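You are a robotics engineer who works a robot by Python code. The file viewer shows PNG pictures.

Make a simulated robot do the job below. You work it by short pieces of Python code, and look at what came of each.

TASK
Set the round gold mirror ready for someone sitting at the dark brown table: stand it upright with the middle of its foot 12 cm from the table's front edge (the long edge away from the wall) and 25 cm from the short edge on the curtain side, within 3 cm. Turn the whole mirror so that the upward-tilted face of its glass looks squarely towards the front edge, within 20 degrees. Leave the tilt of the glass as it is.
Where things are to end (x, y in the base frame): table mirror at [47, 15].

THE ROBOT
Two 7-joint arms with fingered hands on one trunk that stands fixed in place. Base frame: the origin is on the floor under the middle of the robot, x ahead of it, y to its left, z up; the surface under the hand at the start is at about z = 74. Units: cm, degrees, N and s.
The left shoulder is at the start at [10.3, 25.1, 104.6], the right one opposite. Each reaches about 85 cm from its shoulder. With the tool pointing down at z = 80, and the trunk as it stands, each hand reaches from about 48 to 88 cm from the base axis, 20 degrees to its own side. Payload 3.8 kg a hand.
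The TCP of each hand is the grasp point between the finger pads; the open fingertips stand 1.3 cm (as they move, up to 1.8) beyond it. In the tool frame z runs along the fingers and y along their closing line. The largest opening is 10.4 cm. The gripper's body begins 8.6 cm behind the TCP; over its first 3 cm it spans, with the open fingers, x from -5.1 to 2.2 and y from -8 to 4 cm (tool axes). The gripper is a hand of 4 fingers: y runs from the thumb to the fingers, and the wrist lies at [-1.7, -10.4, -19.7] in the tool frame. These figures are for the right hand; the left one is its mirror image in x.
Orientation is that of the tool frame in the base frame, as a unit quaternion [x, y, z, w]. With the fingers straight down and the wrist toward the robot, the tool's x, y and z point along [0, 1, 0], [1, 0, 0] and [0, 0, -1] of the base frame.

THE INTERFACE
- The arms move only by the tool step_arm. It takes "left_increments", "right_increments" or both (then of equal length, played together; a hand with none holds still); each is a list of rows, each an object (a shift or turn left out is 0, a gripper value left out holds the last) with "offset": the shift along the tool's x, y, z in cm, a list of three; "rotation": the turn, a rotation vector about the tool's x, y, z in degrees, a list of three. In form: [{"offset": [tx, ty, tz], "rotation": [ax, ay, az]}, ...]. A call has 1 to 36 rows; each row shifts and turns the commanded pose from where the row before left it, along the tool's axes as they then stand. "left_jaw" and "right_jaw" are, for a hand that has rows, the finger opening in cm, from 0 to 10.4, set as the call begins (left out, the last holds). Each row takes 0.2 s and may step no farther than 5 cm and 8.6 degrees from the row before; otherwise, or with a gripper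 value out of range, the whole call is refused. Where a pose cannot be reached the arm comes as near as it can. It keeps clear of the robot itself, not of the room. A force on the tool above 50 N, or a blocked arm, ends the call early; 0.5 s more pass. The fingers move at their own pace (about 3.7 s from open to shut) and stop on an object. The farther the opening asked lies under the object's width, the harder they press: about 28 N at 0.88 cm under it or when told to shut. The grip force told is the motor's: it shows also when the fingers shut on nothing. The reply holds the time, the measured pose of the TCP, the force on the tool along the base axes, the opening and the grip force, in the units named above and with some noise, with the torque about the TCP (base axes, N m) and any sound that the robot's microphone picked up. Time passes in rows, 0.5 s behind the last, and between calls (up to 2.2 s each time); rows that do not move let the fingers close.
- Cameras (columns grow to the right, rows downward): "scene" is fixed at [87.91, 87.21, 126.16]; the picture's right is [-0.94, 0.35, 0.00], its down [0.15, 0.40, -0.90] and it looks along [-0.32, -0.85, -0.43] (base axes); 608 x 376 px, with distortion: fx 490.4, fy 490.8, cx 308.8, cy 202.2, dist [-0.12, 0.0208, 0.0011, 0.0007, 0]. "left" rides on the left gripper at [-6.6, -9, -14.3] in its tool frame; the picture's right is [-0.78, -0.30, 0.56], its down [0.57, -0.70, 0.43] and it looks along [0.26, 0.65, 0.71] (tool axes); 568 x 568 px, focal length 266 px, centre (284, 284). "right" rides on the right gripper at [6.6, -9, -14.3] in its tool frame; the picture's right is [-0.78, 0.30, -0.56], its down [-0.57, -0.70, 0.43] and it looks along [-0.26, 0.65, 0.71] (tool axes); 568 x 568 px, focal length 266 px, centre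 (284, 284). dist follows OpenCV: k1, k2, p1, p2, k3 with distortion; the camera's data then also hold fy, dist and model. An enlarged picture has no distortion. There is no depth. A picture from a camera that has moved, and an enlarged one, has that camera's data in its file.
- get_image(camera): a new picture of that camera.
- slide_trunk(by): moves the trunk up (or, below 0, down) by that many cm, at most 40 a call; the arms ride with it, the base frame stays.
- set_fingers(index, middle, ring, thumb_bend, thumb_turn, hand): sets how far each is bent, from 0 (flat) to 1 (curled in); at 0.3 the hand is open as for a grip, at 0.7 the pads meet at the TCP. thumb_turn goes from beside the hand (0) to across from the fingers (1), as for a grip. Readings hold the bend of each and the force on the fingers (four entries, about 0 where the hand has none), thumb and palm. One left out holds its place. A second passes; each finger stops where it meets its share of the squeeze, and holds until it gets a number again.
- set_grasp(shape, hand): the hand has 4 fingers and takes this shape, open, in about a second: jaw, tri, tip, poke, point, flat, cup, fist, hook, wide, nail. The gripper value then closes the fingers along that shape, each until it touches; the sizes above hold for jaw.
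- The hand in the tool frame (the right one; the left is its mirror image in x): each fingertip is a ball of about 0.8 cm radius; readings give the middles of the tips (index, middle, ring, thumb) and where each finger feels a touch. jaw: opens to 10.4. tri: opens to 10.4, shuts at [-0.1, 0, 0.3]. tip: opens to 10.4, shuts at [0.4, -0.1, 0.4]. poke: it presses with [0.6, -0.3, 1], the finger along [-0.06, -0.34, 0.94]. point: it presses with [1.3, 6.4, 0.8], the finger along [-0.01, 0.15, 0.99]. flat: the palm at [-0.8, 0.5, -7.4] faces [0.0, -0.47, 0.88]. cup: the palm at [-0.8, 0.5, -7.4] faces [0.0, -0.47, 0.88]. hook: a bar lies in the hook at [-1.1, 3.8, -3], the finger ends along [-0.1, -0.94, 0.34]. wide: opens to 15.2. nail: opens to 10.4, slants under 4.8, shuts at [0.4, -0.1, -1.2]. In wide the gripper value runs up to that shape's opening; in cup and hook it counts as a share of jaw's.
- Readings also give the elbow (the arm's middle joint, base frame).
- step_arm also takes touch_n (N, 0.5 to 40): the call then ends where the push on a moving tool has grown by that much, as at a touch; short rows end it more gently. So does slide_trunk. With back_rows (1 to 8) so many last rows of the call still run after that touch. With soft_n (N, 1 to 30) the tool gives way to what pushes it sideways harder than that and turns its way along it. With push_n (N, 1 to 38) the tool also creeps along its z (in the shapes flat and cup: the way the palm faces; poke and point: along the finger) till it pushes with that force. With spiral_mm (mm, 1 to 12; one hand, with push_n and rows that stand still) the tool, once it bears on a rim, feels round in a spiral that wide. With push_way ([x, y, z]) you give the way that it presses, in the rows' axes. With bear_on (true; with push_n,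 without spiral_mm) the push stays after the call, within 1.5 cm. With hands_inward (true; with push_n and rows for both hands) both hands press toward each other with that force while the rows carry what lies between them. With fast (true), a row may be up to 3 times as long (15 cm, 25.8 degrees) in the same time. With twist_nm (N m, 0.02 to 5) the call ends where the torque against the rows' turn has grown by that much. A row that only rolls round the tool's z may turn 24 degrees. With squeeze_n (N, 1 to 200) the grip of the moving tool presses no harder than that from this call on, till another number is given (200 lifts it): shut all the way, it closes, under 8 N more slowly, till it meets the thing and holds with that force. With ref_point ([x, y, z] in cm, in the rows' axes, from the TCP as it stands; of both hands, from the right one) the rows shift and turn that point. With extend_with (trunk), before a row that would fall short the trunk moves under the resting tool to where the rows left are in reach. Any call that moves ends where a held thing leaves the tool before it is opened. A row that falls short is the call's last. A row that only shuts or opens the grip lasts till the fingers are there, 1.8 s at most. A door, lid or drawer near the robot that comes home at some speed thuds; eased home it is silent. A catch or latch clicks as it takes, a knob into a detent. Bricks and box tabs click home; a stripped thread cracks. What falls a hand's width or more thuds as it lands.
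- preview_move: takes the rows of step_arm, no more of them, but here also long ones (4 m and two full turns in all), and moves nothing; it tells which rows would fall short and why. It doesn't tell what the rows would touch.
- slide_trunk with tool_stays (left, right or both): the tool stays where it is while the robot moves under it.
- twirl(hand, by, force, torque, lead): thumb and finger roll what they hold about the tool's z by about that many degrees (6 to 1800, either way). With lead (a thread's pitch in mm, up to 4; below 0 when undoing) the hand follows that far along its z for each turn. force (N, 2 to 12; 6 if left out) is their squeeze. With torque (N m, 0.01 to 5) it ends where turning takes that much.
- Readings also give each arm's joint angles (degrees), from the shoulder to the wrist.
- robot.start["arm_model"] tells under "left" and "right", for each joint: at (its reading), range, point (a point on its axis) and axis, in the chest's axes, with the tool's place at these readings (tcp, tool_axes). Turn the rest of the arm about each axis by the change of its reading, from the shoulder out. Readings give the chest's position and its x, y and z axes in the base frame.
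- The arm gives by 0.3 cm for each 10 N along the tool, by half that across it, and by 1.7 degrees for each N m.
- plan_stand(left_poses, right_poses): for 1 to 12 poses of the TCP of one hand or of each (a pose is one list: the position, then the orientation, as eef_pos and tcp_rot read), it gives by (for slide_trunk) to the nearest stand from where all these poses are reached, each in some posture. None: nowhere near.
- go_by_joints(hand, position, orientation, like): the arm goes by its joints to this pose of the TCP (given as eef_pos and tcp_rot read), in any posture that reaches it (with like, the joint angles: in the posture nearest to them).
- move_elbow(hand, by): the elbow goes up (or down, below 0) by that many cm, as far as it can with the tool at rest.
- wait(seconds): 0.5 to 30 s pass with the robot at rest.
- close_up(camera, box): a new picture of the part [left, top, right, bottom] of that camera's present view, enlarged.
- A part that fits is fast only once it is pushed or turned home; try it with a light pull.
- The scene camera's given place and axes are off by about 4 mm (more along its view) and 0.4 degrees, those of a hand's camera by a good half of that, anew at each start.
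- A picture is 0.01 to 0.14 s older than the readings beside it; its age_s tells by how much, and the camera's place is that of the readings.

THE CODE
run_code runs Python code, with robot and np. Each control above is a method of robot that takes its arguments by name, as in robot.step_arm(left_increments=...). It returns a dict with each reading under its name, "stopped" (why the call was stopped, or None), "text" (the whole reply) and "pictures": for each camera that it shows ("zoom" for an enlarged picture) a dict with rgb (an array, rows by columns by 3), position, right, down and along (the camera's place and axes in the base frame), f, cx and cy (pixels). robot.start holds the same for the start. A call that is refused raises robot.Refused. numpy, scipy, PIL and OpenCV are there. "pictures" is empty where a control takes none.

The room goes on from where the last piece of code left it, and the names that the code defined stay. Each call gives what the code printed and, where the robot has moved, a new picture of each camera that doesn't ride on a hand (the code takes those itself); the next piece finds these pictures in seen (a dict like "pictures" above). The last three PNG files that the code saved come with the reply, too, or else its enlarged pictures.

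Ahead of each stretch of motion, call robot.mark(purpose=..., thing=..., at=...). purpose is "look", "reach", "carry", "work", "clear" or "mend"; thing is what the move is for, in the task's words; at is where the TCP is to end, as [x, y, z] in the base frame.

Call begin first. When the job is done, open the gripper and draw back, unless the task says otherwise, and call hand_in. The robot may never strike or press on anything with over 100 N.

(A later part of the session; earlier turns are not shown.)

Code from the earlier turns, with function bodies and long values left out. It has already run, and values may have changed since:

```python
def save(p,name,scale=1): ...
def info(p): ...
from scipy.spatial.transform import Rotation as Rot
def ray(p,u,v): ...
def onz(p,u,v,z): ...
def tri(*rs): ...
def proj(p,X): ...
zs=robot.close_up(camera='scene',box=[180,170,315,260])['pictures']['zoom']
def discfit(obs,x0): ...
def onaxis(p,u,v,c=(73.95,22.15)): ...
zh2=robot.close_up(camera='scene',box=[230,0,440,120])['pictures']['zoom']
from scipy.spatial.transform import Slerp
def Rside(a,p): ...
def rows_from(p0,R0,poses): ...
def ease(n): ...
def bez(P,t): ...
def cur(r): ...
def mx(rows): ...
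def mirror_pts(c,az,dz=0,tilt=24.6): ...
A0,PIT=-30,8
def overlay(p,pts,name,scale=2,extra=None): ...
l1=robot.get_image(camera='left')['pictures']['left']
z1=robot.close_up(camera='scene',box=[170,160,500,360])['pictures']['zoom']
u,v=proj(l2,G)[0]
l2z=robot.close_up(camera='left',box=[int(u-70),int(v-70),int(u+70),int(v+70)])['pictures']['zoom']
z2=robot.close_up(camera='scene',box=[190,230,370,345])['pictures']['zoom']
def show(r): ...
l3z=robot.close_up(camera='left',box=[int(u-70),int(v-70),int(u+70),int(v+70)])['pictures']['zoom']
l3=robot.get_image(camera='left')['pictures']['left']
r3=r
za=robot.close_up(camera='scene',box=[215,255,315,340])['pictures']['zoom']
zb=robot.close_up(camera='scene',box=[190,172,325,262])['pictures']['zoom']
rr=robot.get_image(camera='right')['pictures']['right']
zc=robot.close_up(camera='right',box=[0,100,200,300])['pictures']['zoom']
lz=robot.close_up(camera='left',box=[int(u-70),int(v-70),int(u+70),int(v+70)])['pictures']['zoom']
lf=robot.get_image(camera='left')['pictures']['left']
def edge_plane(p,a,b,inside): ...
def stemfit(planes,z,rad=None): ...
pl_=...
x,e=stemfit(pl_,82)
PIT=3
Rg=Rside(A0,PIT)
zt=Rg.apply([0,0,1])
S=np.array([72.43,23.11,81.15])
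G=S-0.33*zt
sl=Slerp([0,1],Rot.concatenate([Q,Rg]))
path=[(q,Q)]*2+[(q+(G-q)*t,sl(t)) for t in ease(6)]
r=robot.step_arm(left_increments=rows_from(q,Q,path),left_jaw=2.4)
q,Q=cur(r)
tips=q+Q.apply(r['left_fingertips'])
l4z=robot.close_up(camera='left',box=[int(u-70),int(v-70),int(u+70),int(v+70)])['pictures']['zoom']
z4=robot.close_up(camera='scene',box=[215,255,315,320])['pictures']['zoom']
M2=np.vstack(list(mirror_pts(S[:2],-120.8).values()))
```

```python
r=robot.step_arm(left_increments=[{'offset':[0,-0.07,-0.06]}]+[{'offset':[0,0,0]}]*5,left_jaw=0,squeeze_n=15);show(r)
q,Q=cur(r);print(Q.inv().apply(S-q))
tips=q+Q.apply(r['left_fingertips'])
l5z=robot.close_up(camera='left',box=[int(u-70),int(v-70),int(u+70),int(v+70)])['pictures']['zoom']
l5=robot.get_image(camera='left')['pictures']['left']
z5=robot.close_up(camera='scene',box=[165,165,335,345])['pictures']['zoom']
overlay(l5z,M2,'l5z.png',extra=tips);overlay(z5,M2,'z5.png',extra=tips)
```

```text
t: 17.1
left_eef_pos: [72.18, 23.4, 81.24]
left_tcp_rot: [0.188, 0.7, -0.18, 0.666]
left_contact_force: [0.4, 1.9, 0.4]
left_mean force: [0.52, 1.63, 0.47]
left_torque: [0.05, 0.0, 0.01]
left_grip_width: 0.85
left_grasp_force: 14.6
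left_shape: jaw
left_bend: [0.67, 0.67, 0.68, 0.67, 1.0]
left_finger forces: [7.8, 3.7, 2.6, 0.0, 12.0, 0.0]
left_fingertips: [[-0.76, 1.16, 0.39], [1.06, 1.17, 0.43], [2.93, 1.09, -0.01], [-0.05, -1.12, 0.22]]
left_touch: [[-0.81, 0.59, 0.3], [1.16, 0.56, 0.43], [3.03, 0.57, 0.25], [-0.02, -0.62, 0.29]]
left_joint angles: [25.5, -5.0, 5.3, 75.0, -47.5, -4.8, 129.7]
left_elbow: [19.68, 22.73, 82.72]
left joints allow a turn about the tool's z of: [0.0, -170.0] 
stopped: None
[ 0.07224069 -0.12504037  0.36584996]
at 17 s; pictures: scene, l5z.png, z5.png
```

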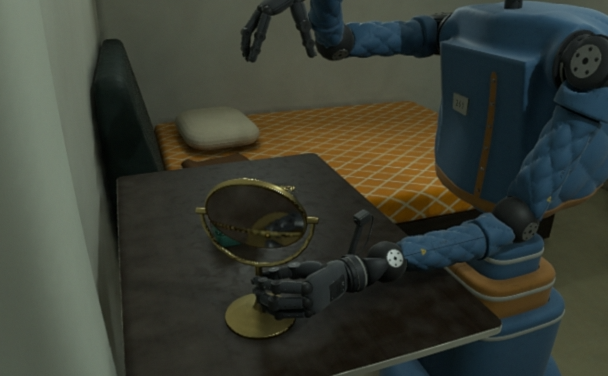

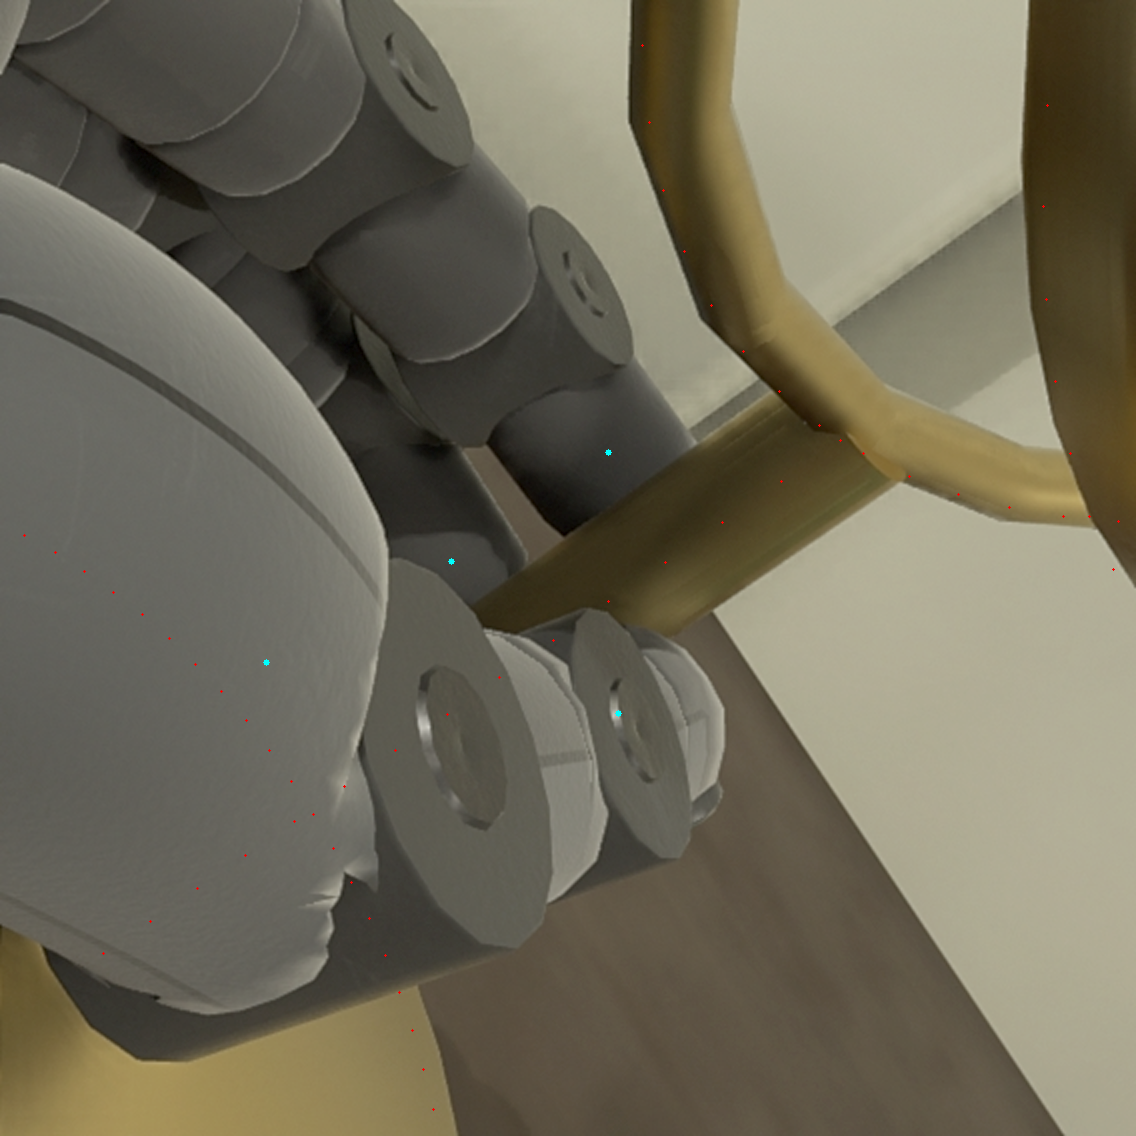

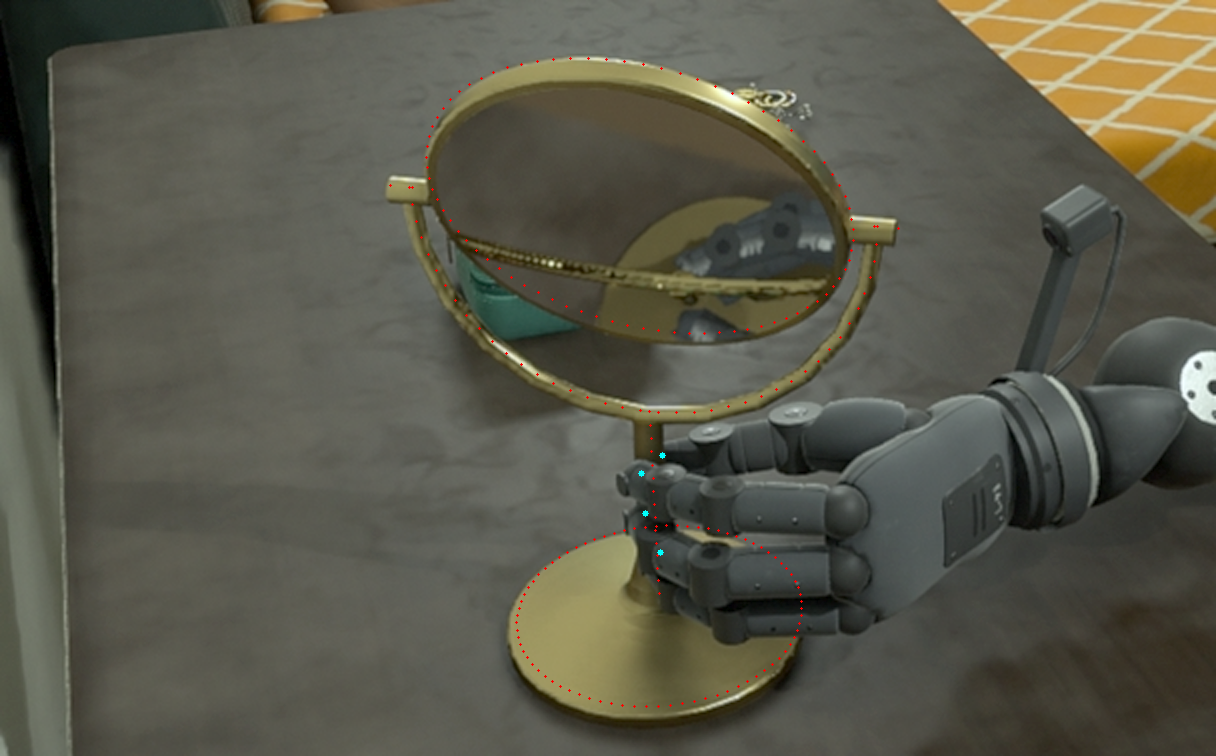

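```python
qg=q.copy()
off=Rg.inv().apply(np.array([S[0],S[1],qg[2]])-qg);off[1]=0
Rt=Rside(A0-59.2,PIT)
T=np.array([47.0,14.8,qg[2]])-Rt.apply(off);print(T)
robot.mark(purpose='carry',thing='round gold mirror',at=T.round(1).tolist())
path=[(qg+np.array([0,0,2.0])*t,Rg) for t in ease(6)]
r=robot.step_arm(left_increments=rows_from(qg,Rg,path));show(r)
cmd=path[-1]
q,Q=cur(r)
def held(q,Q): return q+(Q*Rg.inv()).apply(M2-qg)
l6=robot.get_image(camera='left')['pictures']['left']
z6=robot.close_up(camera='scene',box=[165,155,335,345])['pictures']['zoom']
overlay(l5,M2,'l5.png');overlay(l6,held(q,Q),'l6.png');overlay(z6,held(q,Q),'z6.png')
sl=Slerp([0,1],Rot.concatenate([Rg,Rt]))
carry=[(bez([cmd[0],cmd[0]+(T-qg)/3+[0,0,0.5],T-(T-qg)/3+[0,0,2.5],T+[0,0,1.5]],t),sl(t)) for t in ease(22)]
print(robot.preview_move(left_increments=rows_from(*cmd,carry+[(T,Rt)]))['text'])
```

```text
[46.99495258 15.16147111 81.24      ]
t: 18.7
left_eef_pos: [72.19, 23.35, 83.31]
left_tcp_rot: [0.187, 0.7, -0.18, 0.665]
left_contact_force: [-1.0, 0.3, 0.1]
left_torque: [-0.01, 0.01, -0.02]
left_grip_width: 0.02
left_grasp_force: 0.0
left_shape: jaw
left_bend: [0.69, 0.7, 0.7, 0.71, 1.0]
left_finger forces: [0.1, 0.0, 0.0, 0.1, 1.6, 0.0]
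left_fingertips: [[-0.68, 0.77, 0.35], [1.06, 0.79, 0.42], [2.92, 0.76, -0.03], [0.11, -0.68, 0.15]]
left_touch: [-, -, -, [-0.43, -1.07, 0.86]]
left_joint angles: [25.1, 1.2, -3.2, 79.2, -49.8, -12.6, 140.1]
left_elbow: [19.76, 25.65, 82.82]
left joints allow a turn about the tool's z of: [10.0, -180.0]
stopped in row 6 (left hand): the held thing left the tool; the commanded pose is now the measured one 
stopped: stopped in row 6 (left hand): the held thing left the tool; the commanded pose is now the measured one
every row is in reach
left fingertips at the last pose, as now bent (base frame): [[47.6, 14.8, 81.9], [47.7, 14.8, 80.1], [47.7, 15.3, 78.3], [46.1, 15.0, 81.1]]
at 19 s; pictures: scene, l5.png, l6.png, z6.png
```

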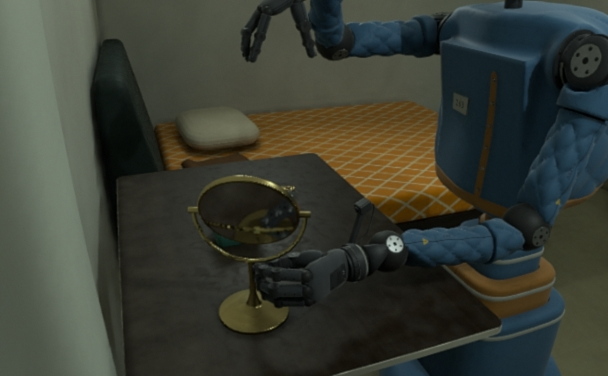

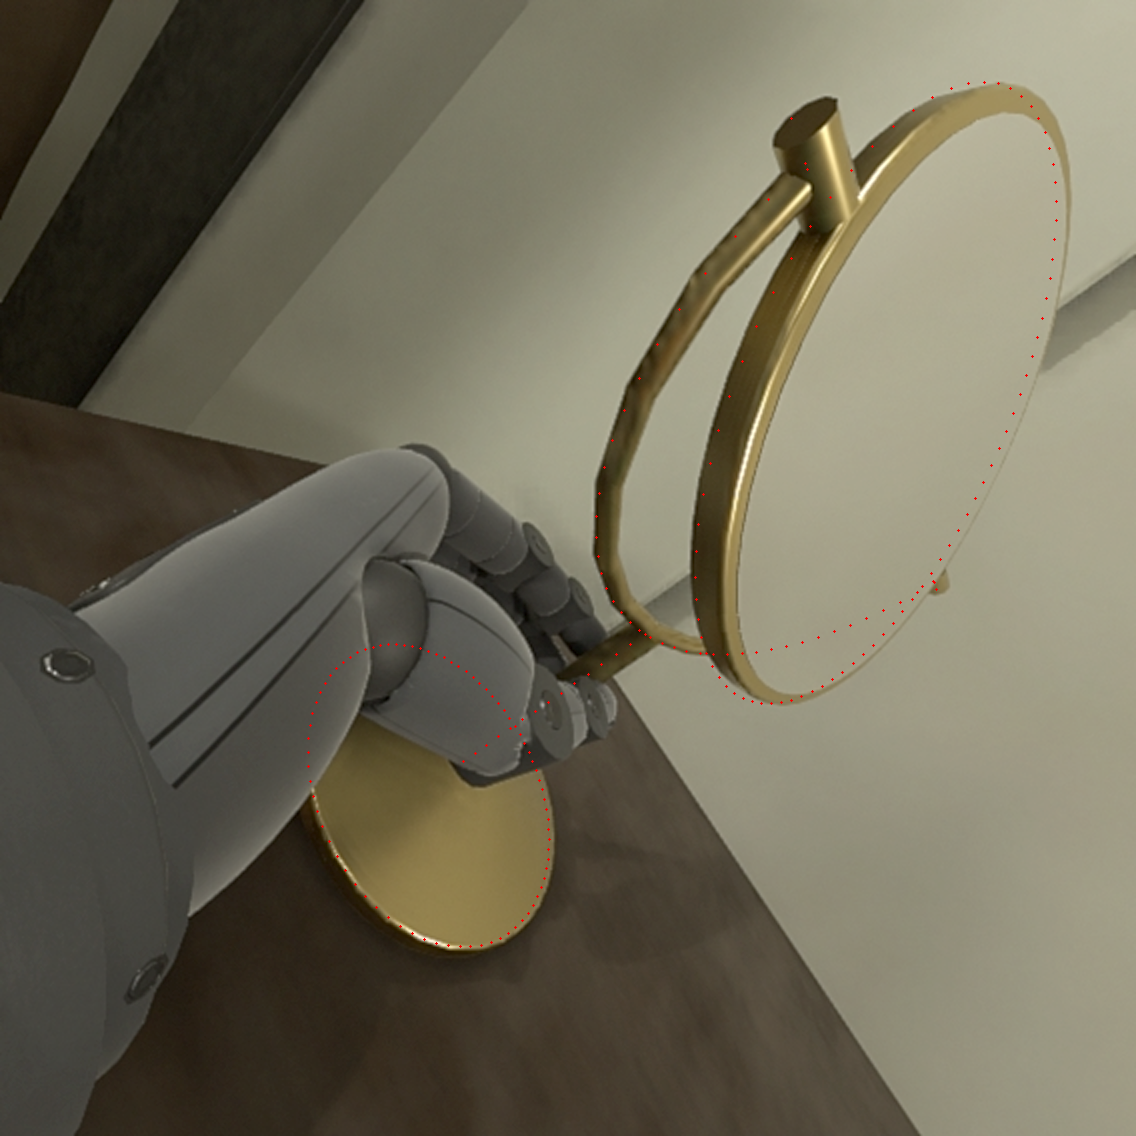

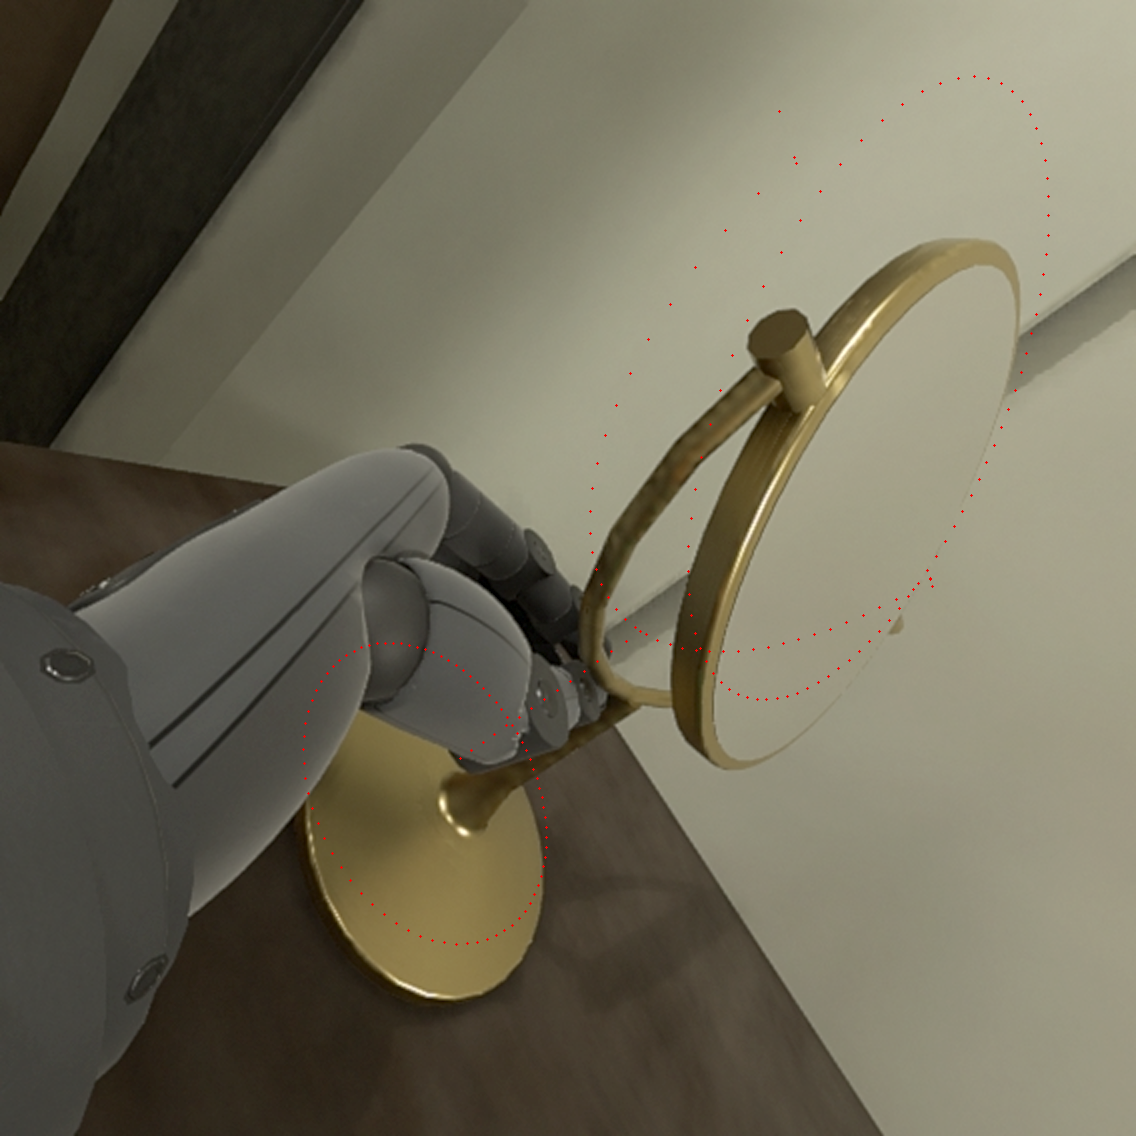

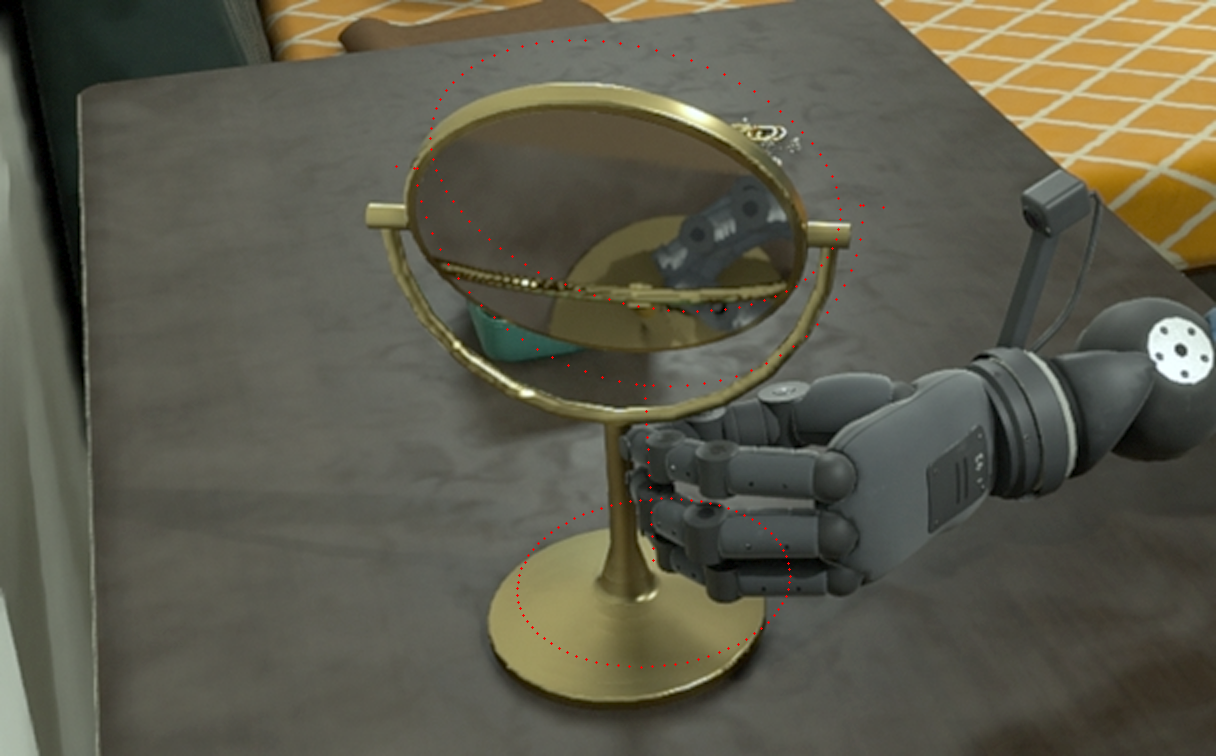

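```python
r6=r
zs7=robot.close_up(camera='scene',box=[180,168,315,258])['pictures']['zoom']
zl7=robot.close_up(camera='left',box=[260,110,540,390])['pictures']['zoom']
zr7=robot.close_up(camera='right',box=[0,100,200,300])['pictures']['zoom']
save(zs7,'zs7.png',2);save(zl7,'zl7.png',2);save(zr7,'zr7.png',2)
```

```text
at 19 s; pictures: zs7.png, zl7.png, zr7.png
```

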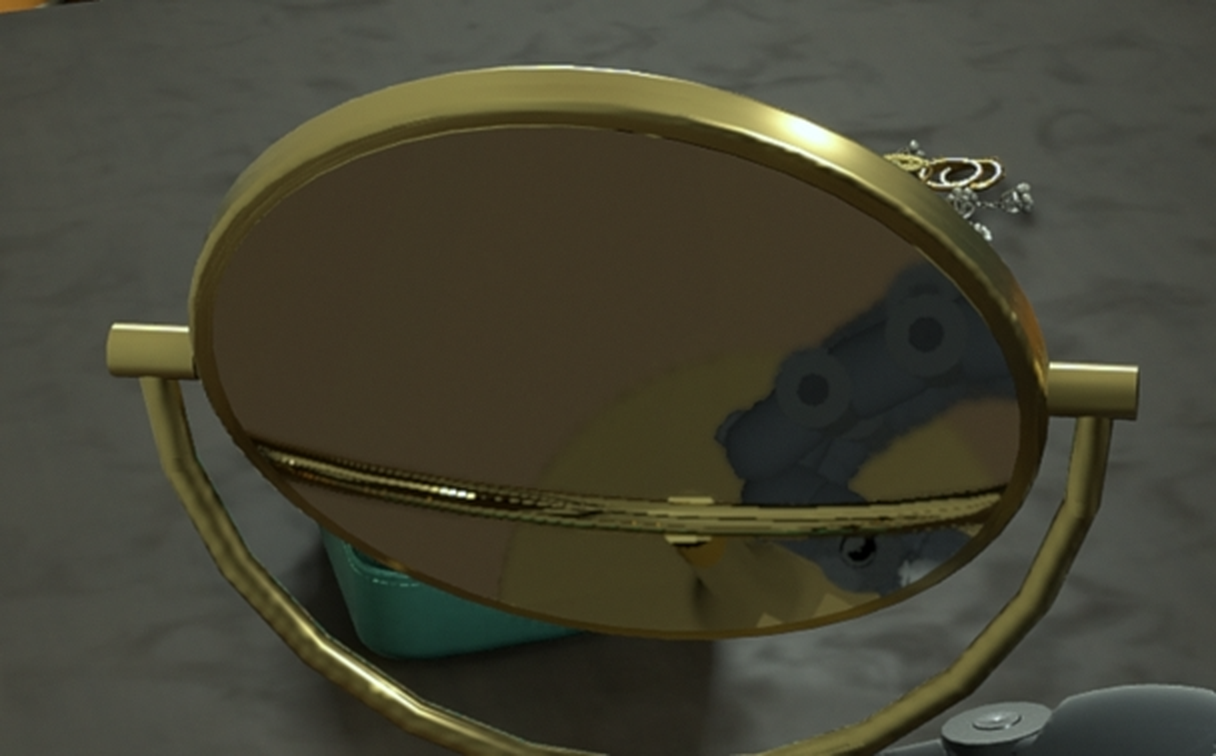

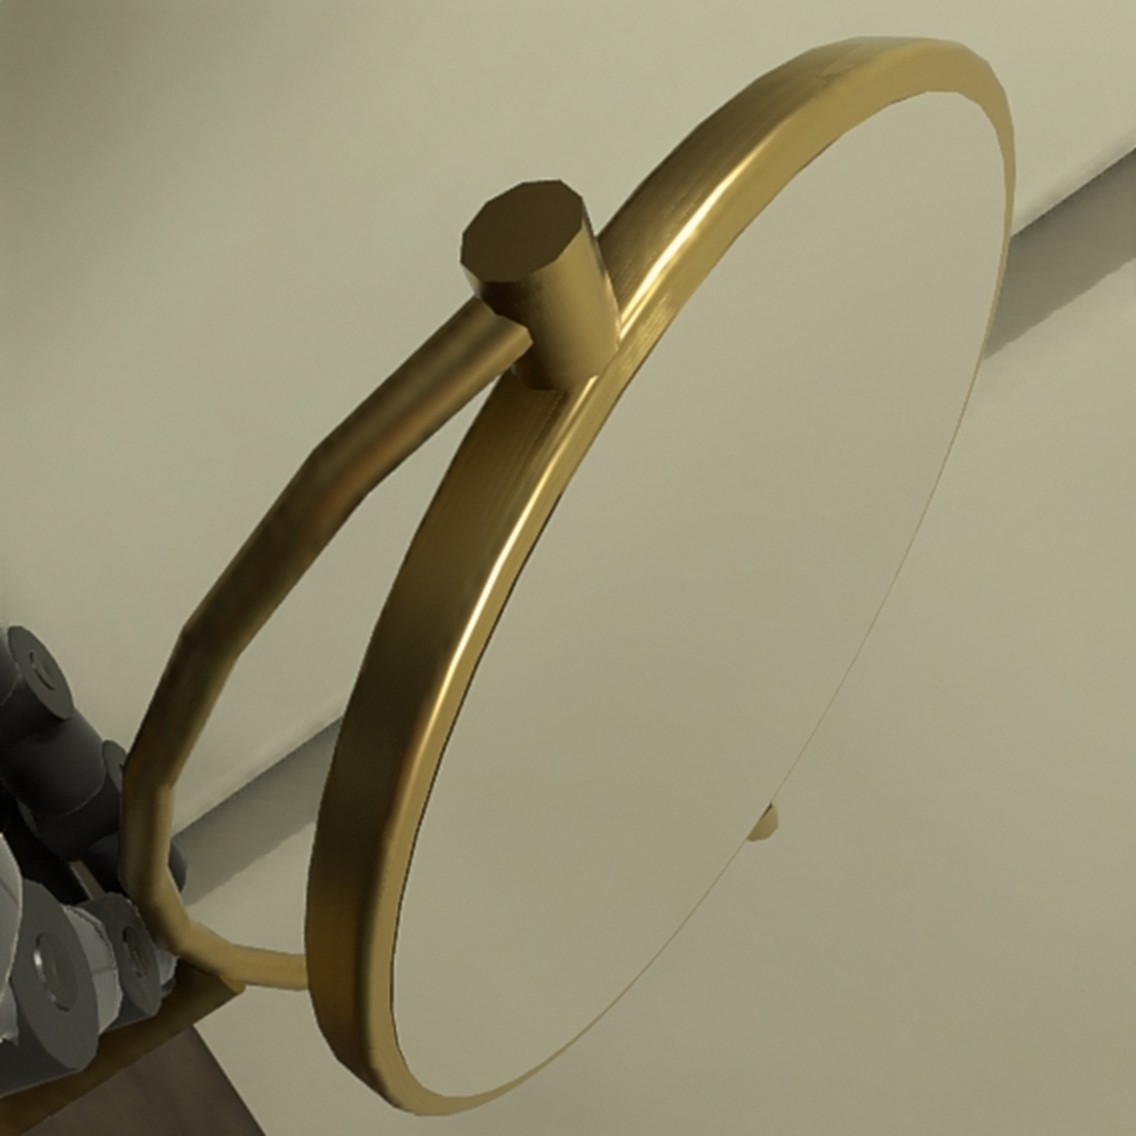

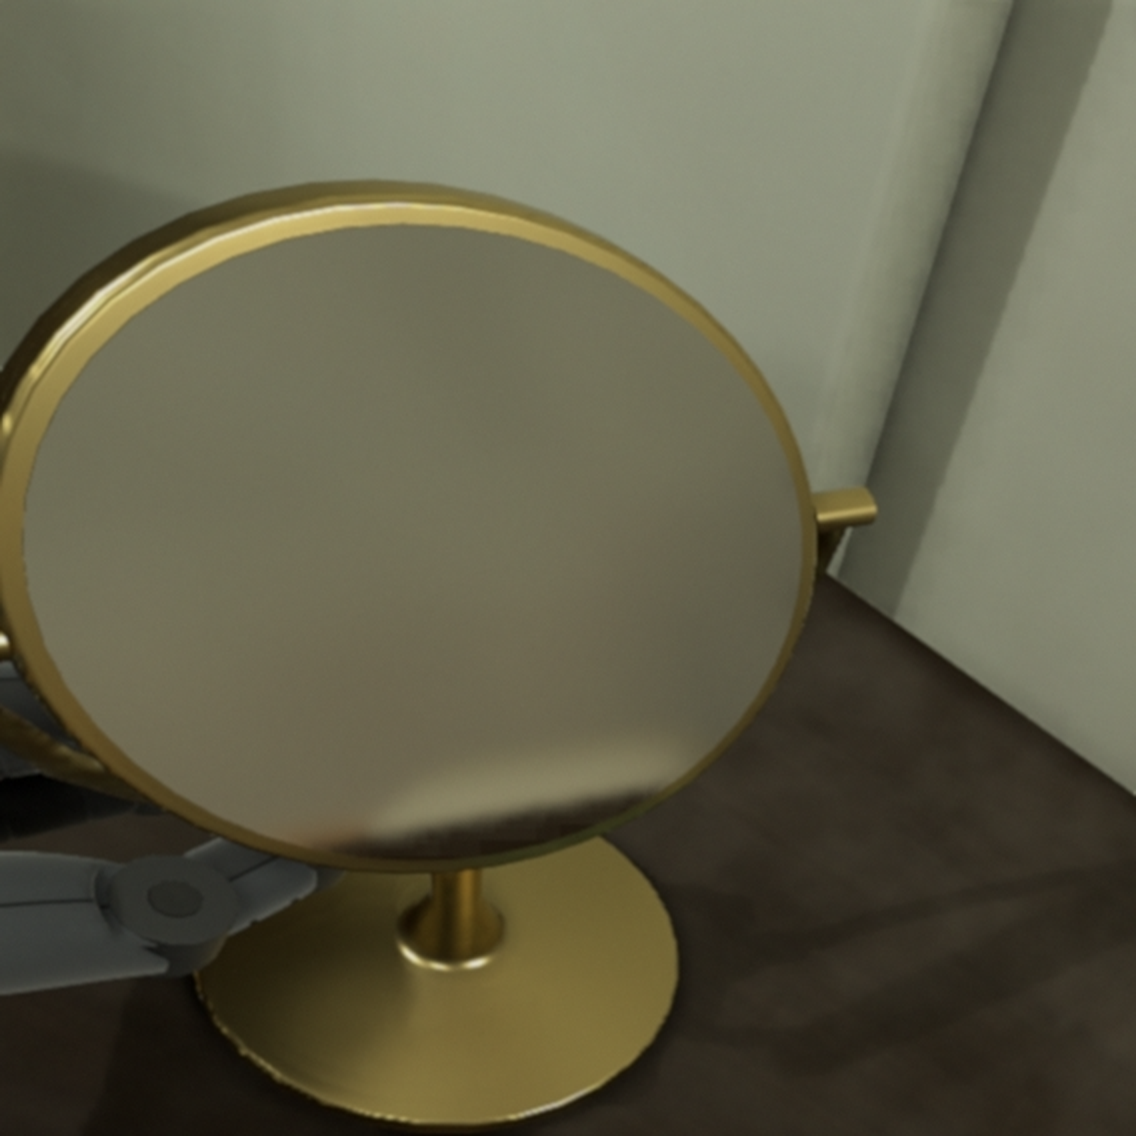

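```python
def R2(p,u,v): return ray(p,u/2,v/2)
P1=tri(R2(zs7,112,350),R2(zl7,761,823),R2(zr7,871,504));P2=tri(R2(zs7,1137,392),R2(zl7,522,231))
print(P1,P2);C=(P1[0]+P2[0])/2;ax=P1[0]-P2[0];print(C,np.degrees(np.arctan2(ax[1],ax[0])),np.linalg.norm(ax))
print('foot',tri(R2(z6,627,583),R2(l6,466,803),R2(zr7,451,933)))
pl7=np.array([(940,91),(860,124),(745,226),(640,368),(545,522),(450,740),(395,930),(400,1060),(450,1098),(600,1018),(800,760),(920,525),(990,320),(1003,170)])/2
pr7=np.array([(25,520),(80,372),(220,260),(400,224),(580,262),(730,365),(803,540),(760,690),(640,805),(440,860),(260,836),(110,752),(45,650)])/2
print(discfit([(zl7,pl7),(zr7,pr7)],[74,22,93,np.radians(-120),0.6,7.5]))
# finger joints (upper joint faces) in tool frame
def tool(X,pos,quat): return Rot.from_quat(quat).inv().apply(X-np.array(pos)).round(2)
p4=([72.23,23.35,81.12],[0.187,0.7,-0.18,0.665]);p3=(r3['left_eef_pos'],r3['left_tcp_rot']);p2=([73.81,22.17,80.69],[0.196,0.73,-0.17,0.633]);p1=([66.3,26.57,82.43],[0.196,0.73,-0.17,0.632])
for nm,pp,a,b in [('idx DIP .61',p4,R2(l4z,564,208),R2(z4,561,306)),('idx PIP .61',p4,R2(l4z,402,15),R2(z4,724,335)),('th J2 .61',p4,R2(l4z,478,815),R2(z4,950,88)),('th J3 .61',p4,R2(l4z,678,835),R2(z4,714,128)),
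  ('th J2 .55',p2,R2(l2z,490,866),R2(z2,631,189)),('idx DIP .55',p2,R2(l2z,540,140),R2(z2,399,346)),
  ('th J2 .72',p3,R2(l3z,434,700),R2(zc,312,916)),('th J3 .72',p3,R2(l3z,578,635),R2(zc,425,855)),
  ('th J2 .44',p1,R2(l1,560,748),R2(z1,606,355)),('th J3 .44',p1,R2(l1,625,790),R2(z1,536,361)),('idx PIP .45',p1,R2(l1,522,502),R2(z1,545,453)),('idx DIP .45',p1,R2(l1,563,543),R2(z1,484,457)),
  ('idx MCP',p1,R2(l1,422,480),R2(z1,657,447)),('th base',p1,R2(l1,375,630),R2(z1,700,378)),('th base',p3,R2(l3,375,630),R2(zc,48,958))]:
    X,e=tri(a,b);print(nm,tool(X,*pp),e)
# right hand at start, side view, in plane x_tool
Rr=Rot.from_quat(robot.start['right_tcp_rot']);pr_=np.array(robot.start['right_eef_pos'])
for nm,uv,xt in [('MCP',(225,365),1.3),('PIP',(192,512),2.3),('DIP',(170,586),2.2),('tip',(150,628),1.25),('mPIP',(114,487),-0.05),('mDIP',(116,573),-0.1),('tb',(400,305),0.7),('t2',(438,445),1.4),('t3',(464,538),1),('tt',(468,590),0)]:
    o,d=R2(zh2,*uv);o=Rr.inv().apply(o-pr_);d=Rr.inv().apply(d);print(nm,(o+d*(xt-o[0])/d[0]).round(2))
zh3=robot.close_up(camera='scene',box=[230,0,330,70])['pictures']['zoom'];overlay(zh3,tips,'zh3.png')
zh4=robot.close_up(camera='scene',box=[235,225,375,315])['pictures']['zoom'];overlay(zh4,tips,'zh4.png')
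```

```text
(array([81.85, 17.5 , 92.78]), [np.float64(0.17), np.float64(0.16), np.float64(0.02)]) (array([64.65, 25.49, 92.69]), [np.float64(0.19), np.float64(0.19)])
[73.25  21.495 92.735] -24.91651235335847 18.965447529652433
foot (array([73.23, 21.6 , 75.65]), [np.float64(0.16), np.float64(0.29), np.float64(0.3)])
(array([72.87616155, 21.08329379, 92.98876361]), array([-114.69194792,   25.10058165]), np.float64(7.330817589349681), np.float64(0.20267078109853465))
idx DIP .61 [-1.66  2.77 -0.72] [np.float64(0.07), np.float64(0.07)]
idx PIP .61 [-1.86  3.43 -3.12] [np.float64(0.11), np.float64(0.11)]
th J2 .61 [-1.18 -3.83 -4.69] [np.float64(0.1), np.float64(0.1)]
th J3 .61 [-0.83 -3.01 -1.39] [np.float64(0.09), np.float64(0.09)]
th J2 .55 [-1.23 -4.2  -4.75] [np.float64(0.09), np.float64(0.09)]
idx DIP .55 [-1.74  3.44 -0.81] [np.float64(0.08), np.float64(0.08)]
th J2 .72 [-1.41 -3.26 -4.89] [np.float64(0.08), np.float64(0.08)]
th J3 .72 [-1.   -1.67 -1.87] [np.float64(0.13), np.float64(0.13)]
th J2 .44 [-1.17 -4.28 -4.77] [np.float64(0.15), np.float64(0.15)]
th J3 .44 [-0.8  -4.59 -1.46] [np.float64(0.15), np.float64(0.15)]
idx PIP .45 [-1.92  4.57 -3.45] [np.float64(0.09), np.float64(0.09)]
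idx DIP .45 [-1.73  4.46 -0.84] [np.float64(0.11), np.float64(0.11)]
idx MCP [-1.08  2.95 -7.61] [np.float64(0.26), np.float64(0.26)]
th base [-0.75 -2.62 -9.09] [np.float64(0.1), np.float64(0.1)]
th base [-1.55 -3.45 -9.74] [np.float64(0.04), np.float64(0.04)]
MCP [ 1.3   2.81 -7.42]
PIP [ 2.3   4.37 -3.06]
DIP [ 2.2   5.18 -0.71]
tip [1.25 5.67 0.84]
mPIP [-0.05  6.32 -3.55]
mDIP [-0.1   6.4  -0.74]
tb [ 0.7  -3.35 -8.89]
t2 [ 1.4  -4.41 -4.46]
t3 [ 1.   -5.48 -1.22]
tt [ 0.   -6.01  0.82]
at 19 s; pictures: zh3.png, zh4.png
```

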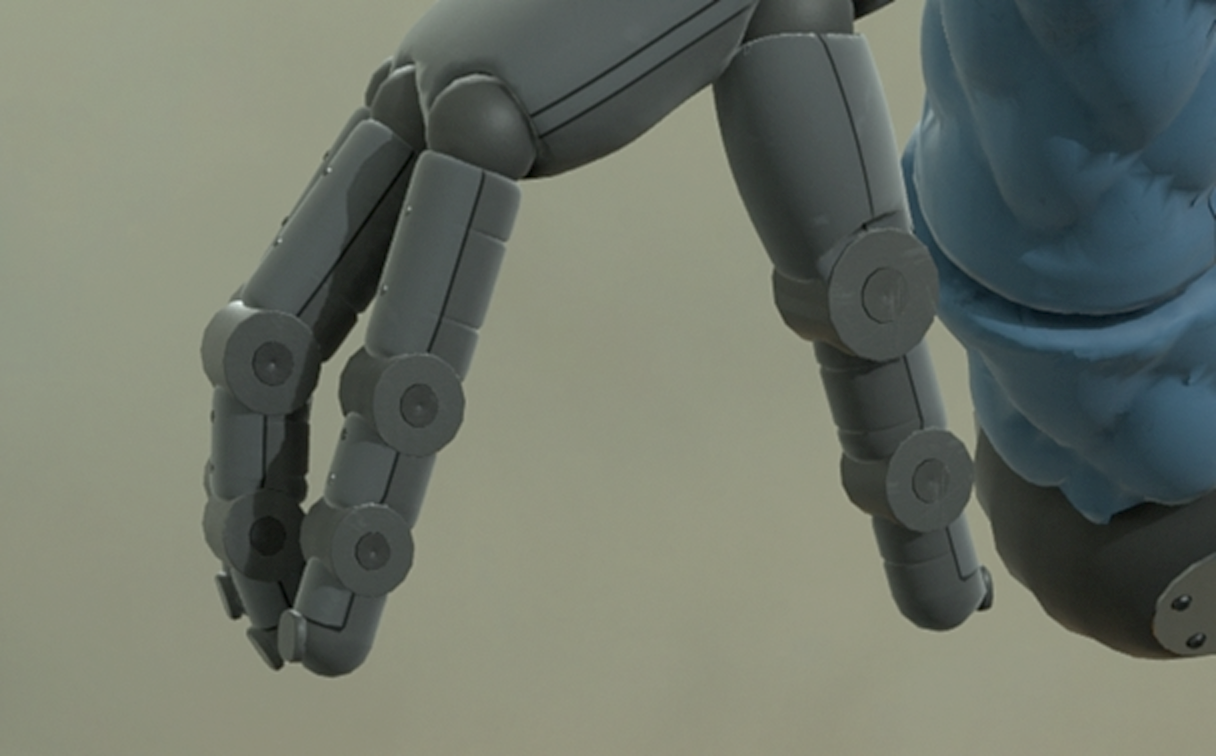

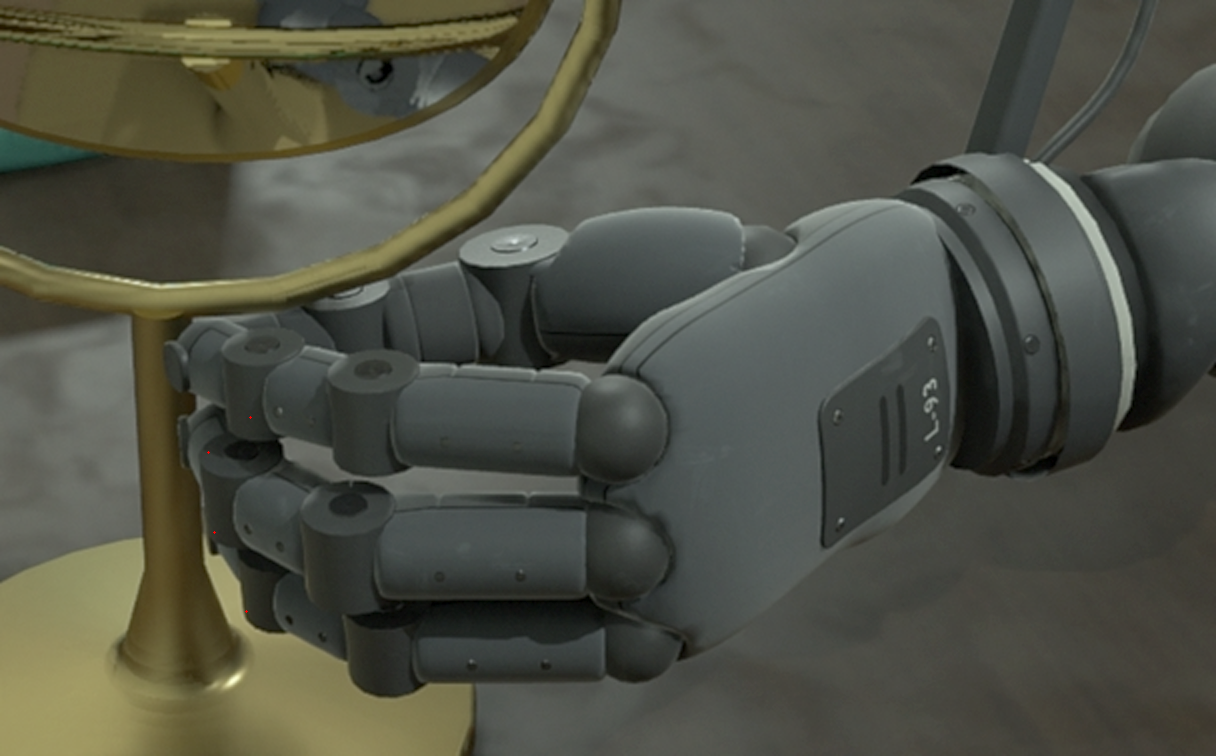

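```python
q,Q=cur(r6)
S=np.array([73.2,21.53,81.0]);AZ=-114.8
A0,PIT=-25,2
Rg=Rside(A0,PIT)
st=np.array([0,0.75,-5.75])
G=S-Rg.apply(st)
s0_=Q.inv().apply(S-q);print(s0_,G)
sl=Slerp([0,1],Rot.concatenate([Q,Rg]))
# stem point as seen in the tool frame, row by row
way=[(s0_+[-0.6,0.05,0.35],0),(s0_+[-1.3,0.25,0.65],0.03),(s0_+[-1.85,0.55,0.8],0.08),([0.05,-0.25,2.7],0.15),([0,-0.05,2.6],0.22),([0,0,2.3],0.3),([0,0,1.8],0.38),([0,0,1.0],0.47),([0,0.05,0],0.57),([0,0.15,-1.2],0.67),([0,0.3,-2.5],0.77),([0,0.45,-3.7],0.86),([0,0.6,-4.7],0.93),([0,0.7,-5.4],0.98),(st,1)]
path=[(S-sl(t).apply(np.array(s,float)),sl(t)) for s,t in way]
rows=rows_from(q,Q,path);print(mx(rows),robot.preview_move(left_increments=rows)['text'])
robot.mark(purpose='mend',thing='round gold mirror',at=G.round(1).tolist())
r=robot.step_arm(left_increments=rows,left_jaw=6.5,squeeze_n=28);show(r)
q,Q=cur(r);print(Q.inv().apply(S-q))
M2=np.vstack(list(mirror_pts([73.25,21.5],AZ).values()))
l8=robot.get_image(camera='left')['pictures']['left']
z8=robot.close_up(camera='scene',box=[165,165,335,345])['pictures']['zoom']
r8=robot.close_up(camera='right',box=[0,170,150,320])['pictures']['zoom']
overlay(l8,M2,'l8.png');overlay(z8,M2,'z8.png');overlay(r8,M2,'r8.png')
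```

```text
[ 2.2205947  -1.06065665  1.90067531] [78.09113151 18.42169448 80.79932789]
(np.float64(1.3088220476304269), np.float64(0.5174551635019624)) left hand would fall short: row 10, 11, 12, 13, 14 (row 10: joint 7 at its end (1 is at the shoulder); short by 1.0 cm and 1.0 degrees; another posture of the arm reaches the last pose; with extend_with the robot looks for a place from which the rows are in reach)
left fingertips at the last pose, as now bent (base frame): [[78.7, 19.0, 81.6], [78.6, 19.0, 79.8], [78.2, 19.2, 77.9], [77.8, 17.7, 80.8]]
t: 21.7
left_eef_pos: [73.08, 21.44, 81.07]
left_tcp_rot: [0.169, 0.702, -0.164, 0.672]
left_contact_force: [0.3, -0.6, 0.3]
left_torque: [0.01, 0.0, 0.0]
left_grip_width: 6.57
left_grasp_force: 0.0
left_shape: jaw
left_bend: [0.45, 0.45, 0.45, 0.45, 0.99]
left_finger forces: [0.1, 0.0, 0.0, 0.0, 0.1, 0.1]
left_fingertips: [[-1.0, 4.04, 0.36], [1.12, 3.94, 0.41], [3.38, 3.96, -0.03], [0.04, -4.08, 0.31]]
left_joint angles: [27.4, -5.9, 1.3, 70.9, -86.1, -10.7, 169.0]
left_elbow: [20.83, 21.67, 83.55]
left hand out of reach, approached as far as the arm can: row 10 (row 10: joint 7 at its end (1 is at the shoulder); short by 1.2 cm and 1.0 degrees)
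left joints allow a turn about the tool's z of: [0.0, 0.0] 
stopped: None
[0.06670554 0.13516618 0.06841399]
at 22 s; pictures: scene, l8.png, z8.png, r8.png
```

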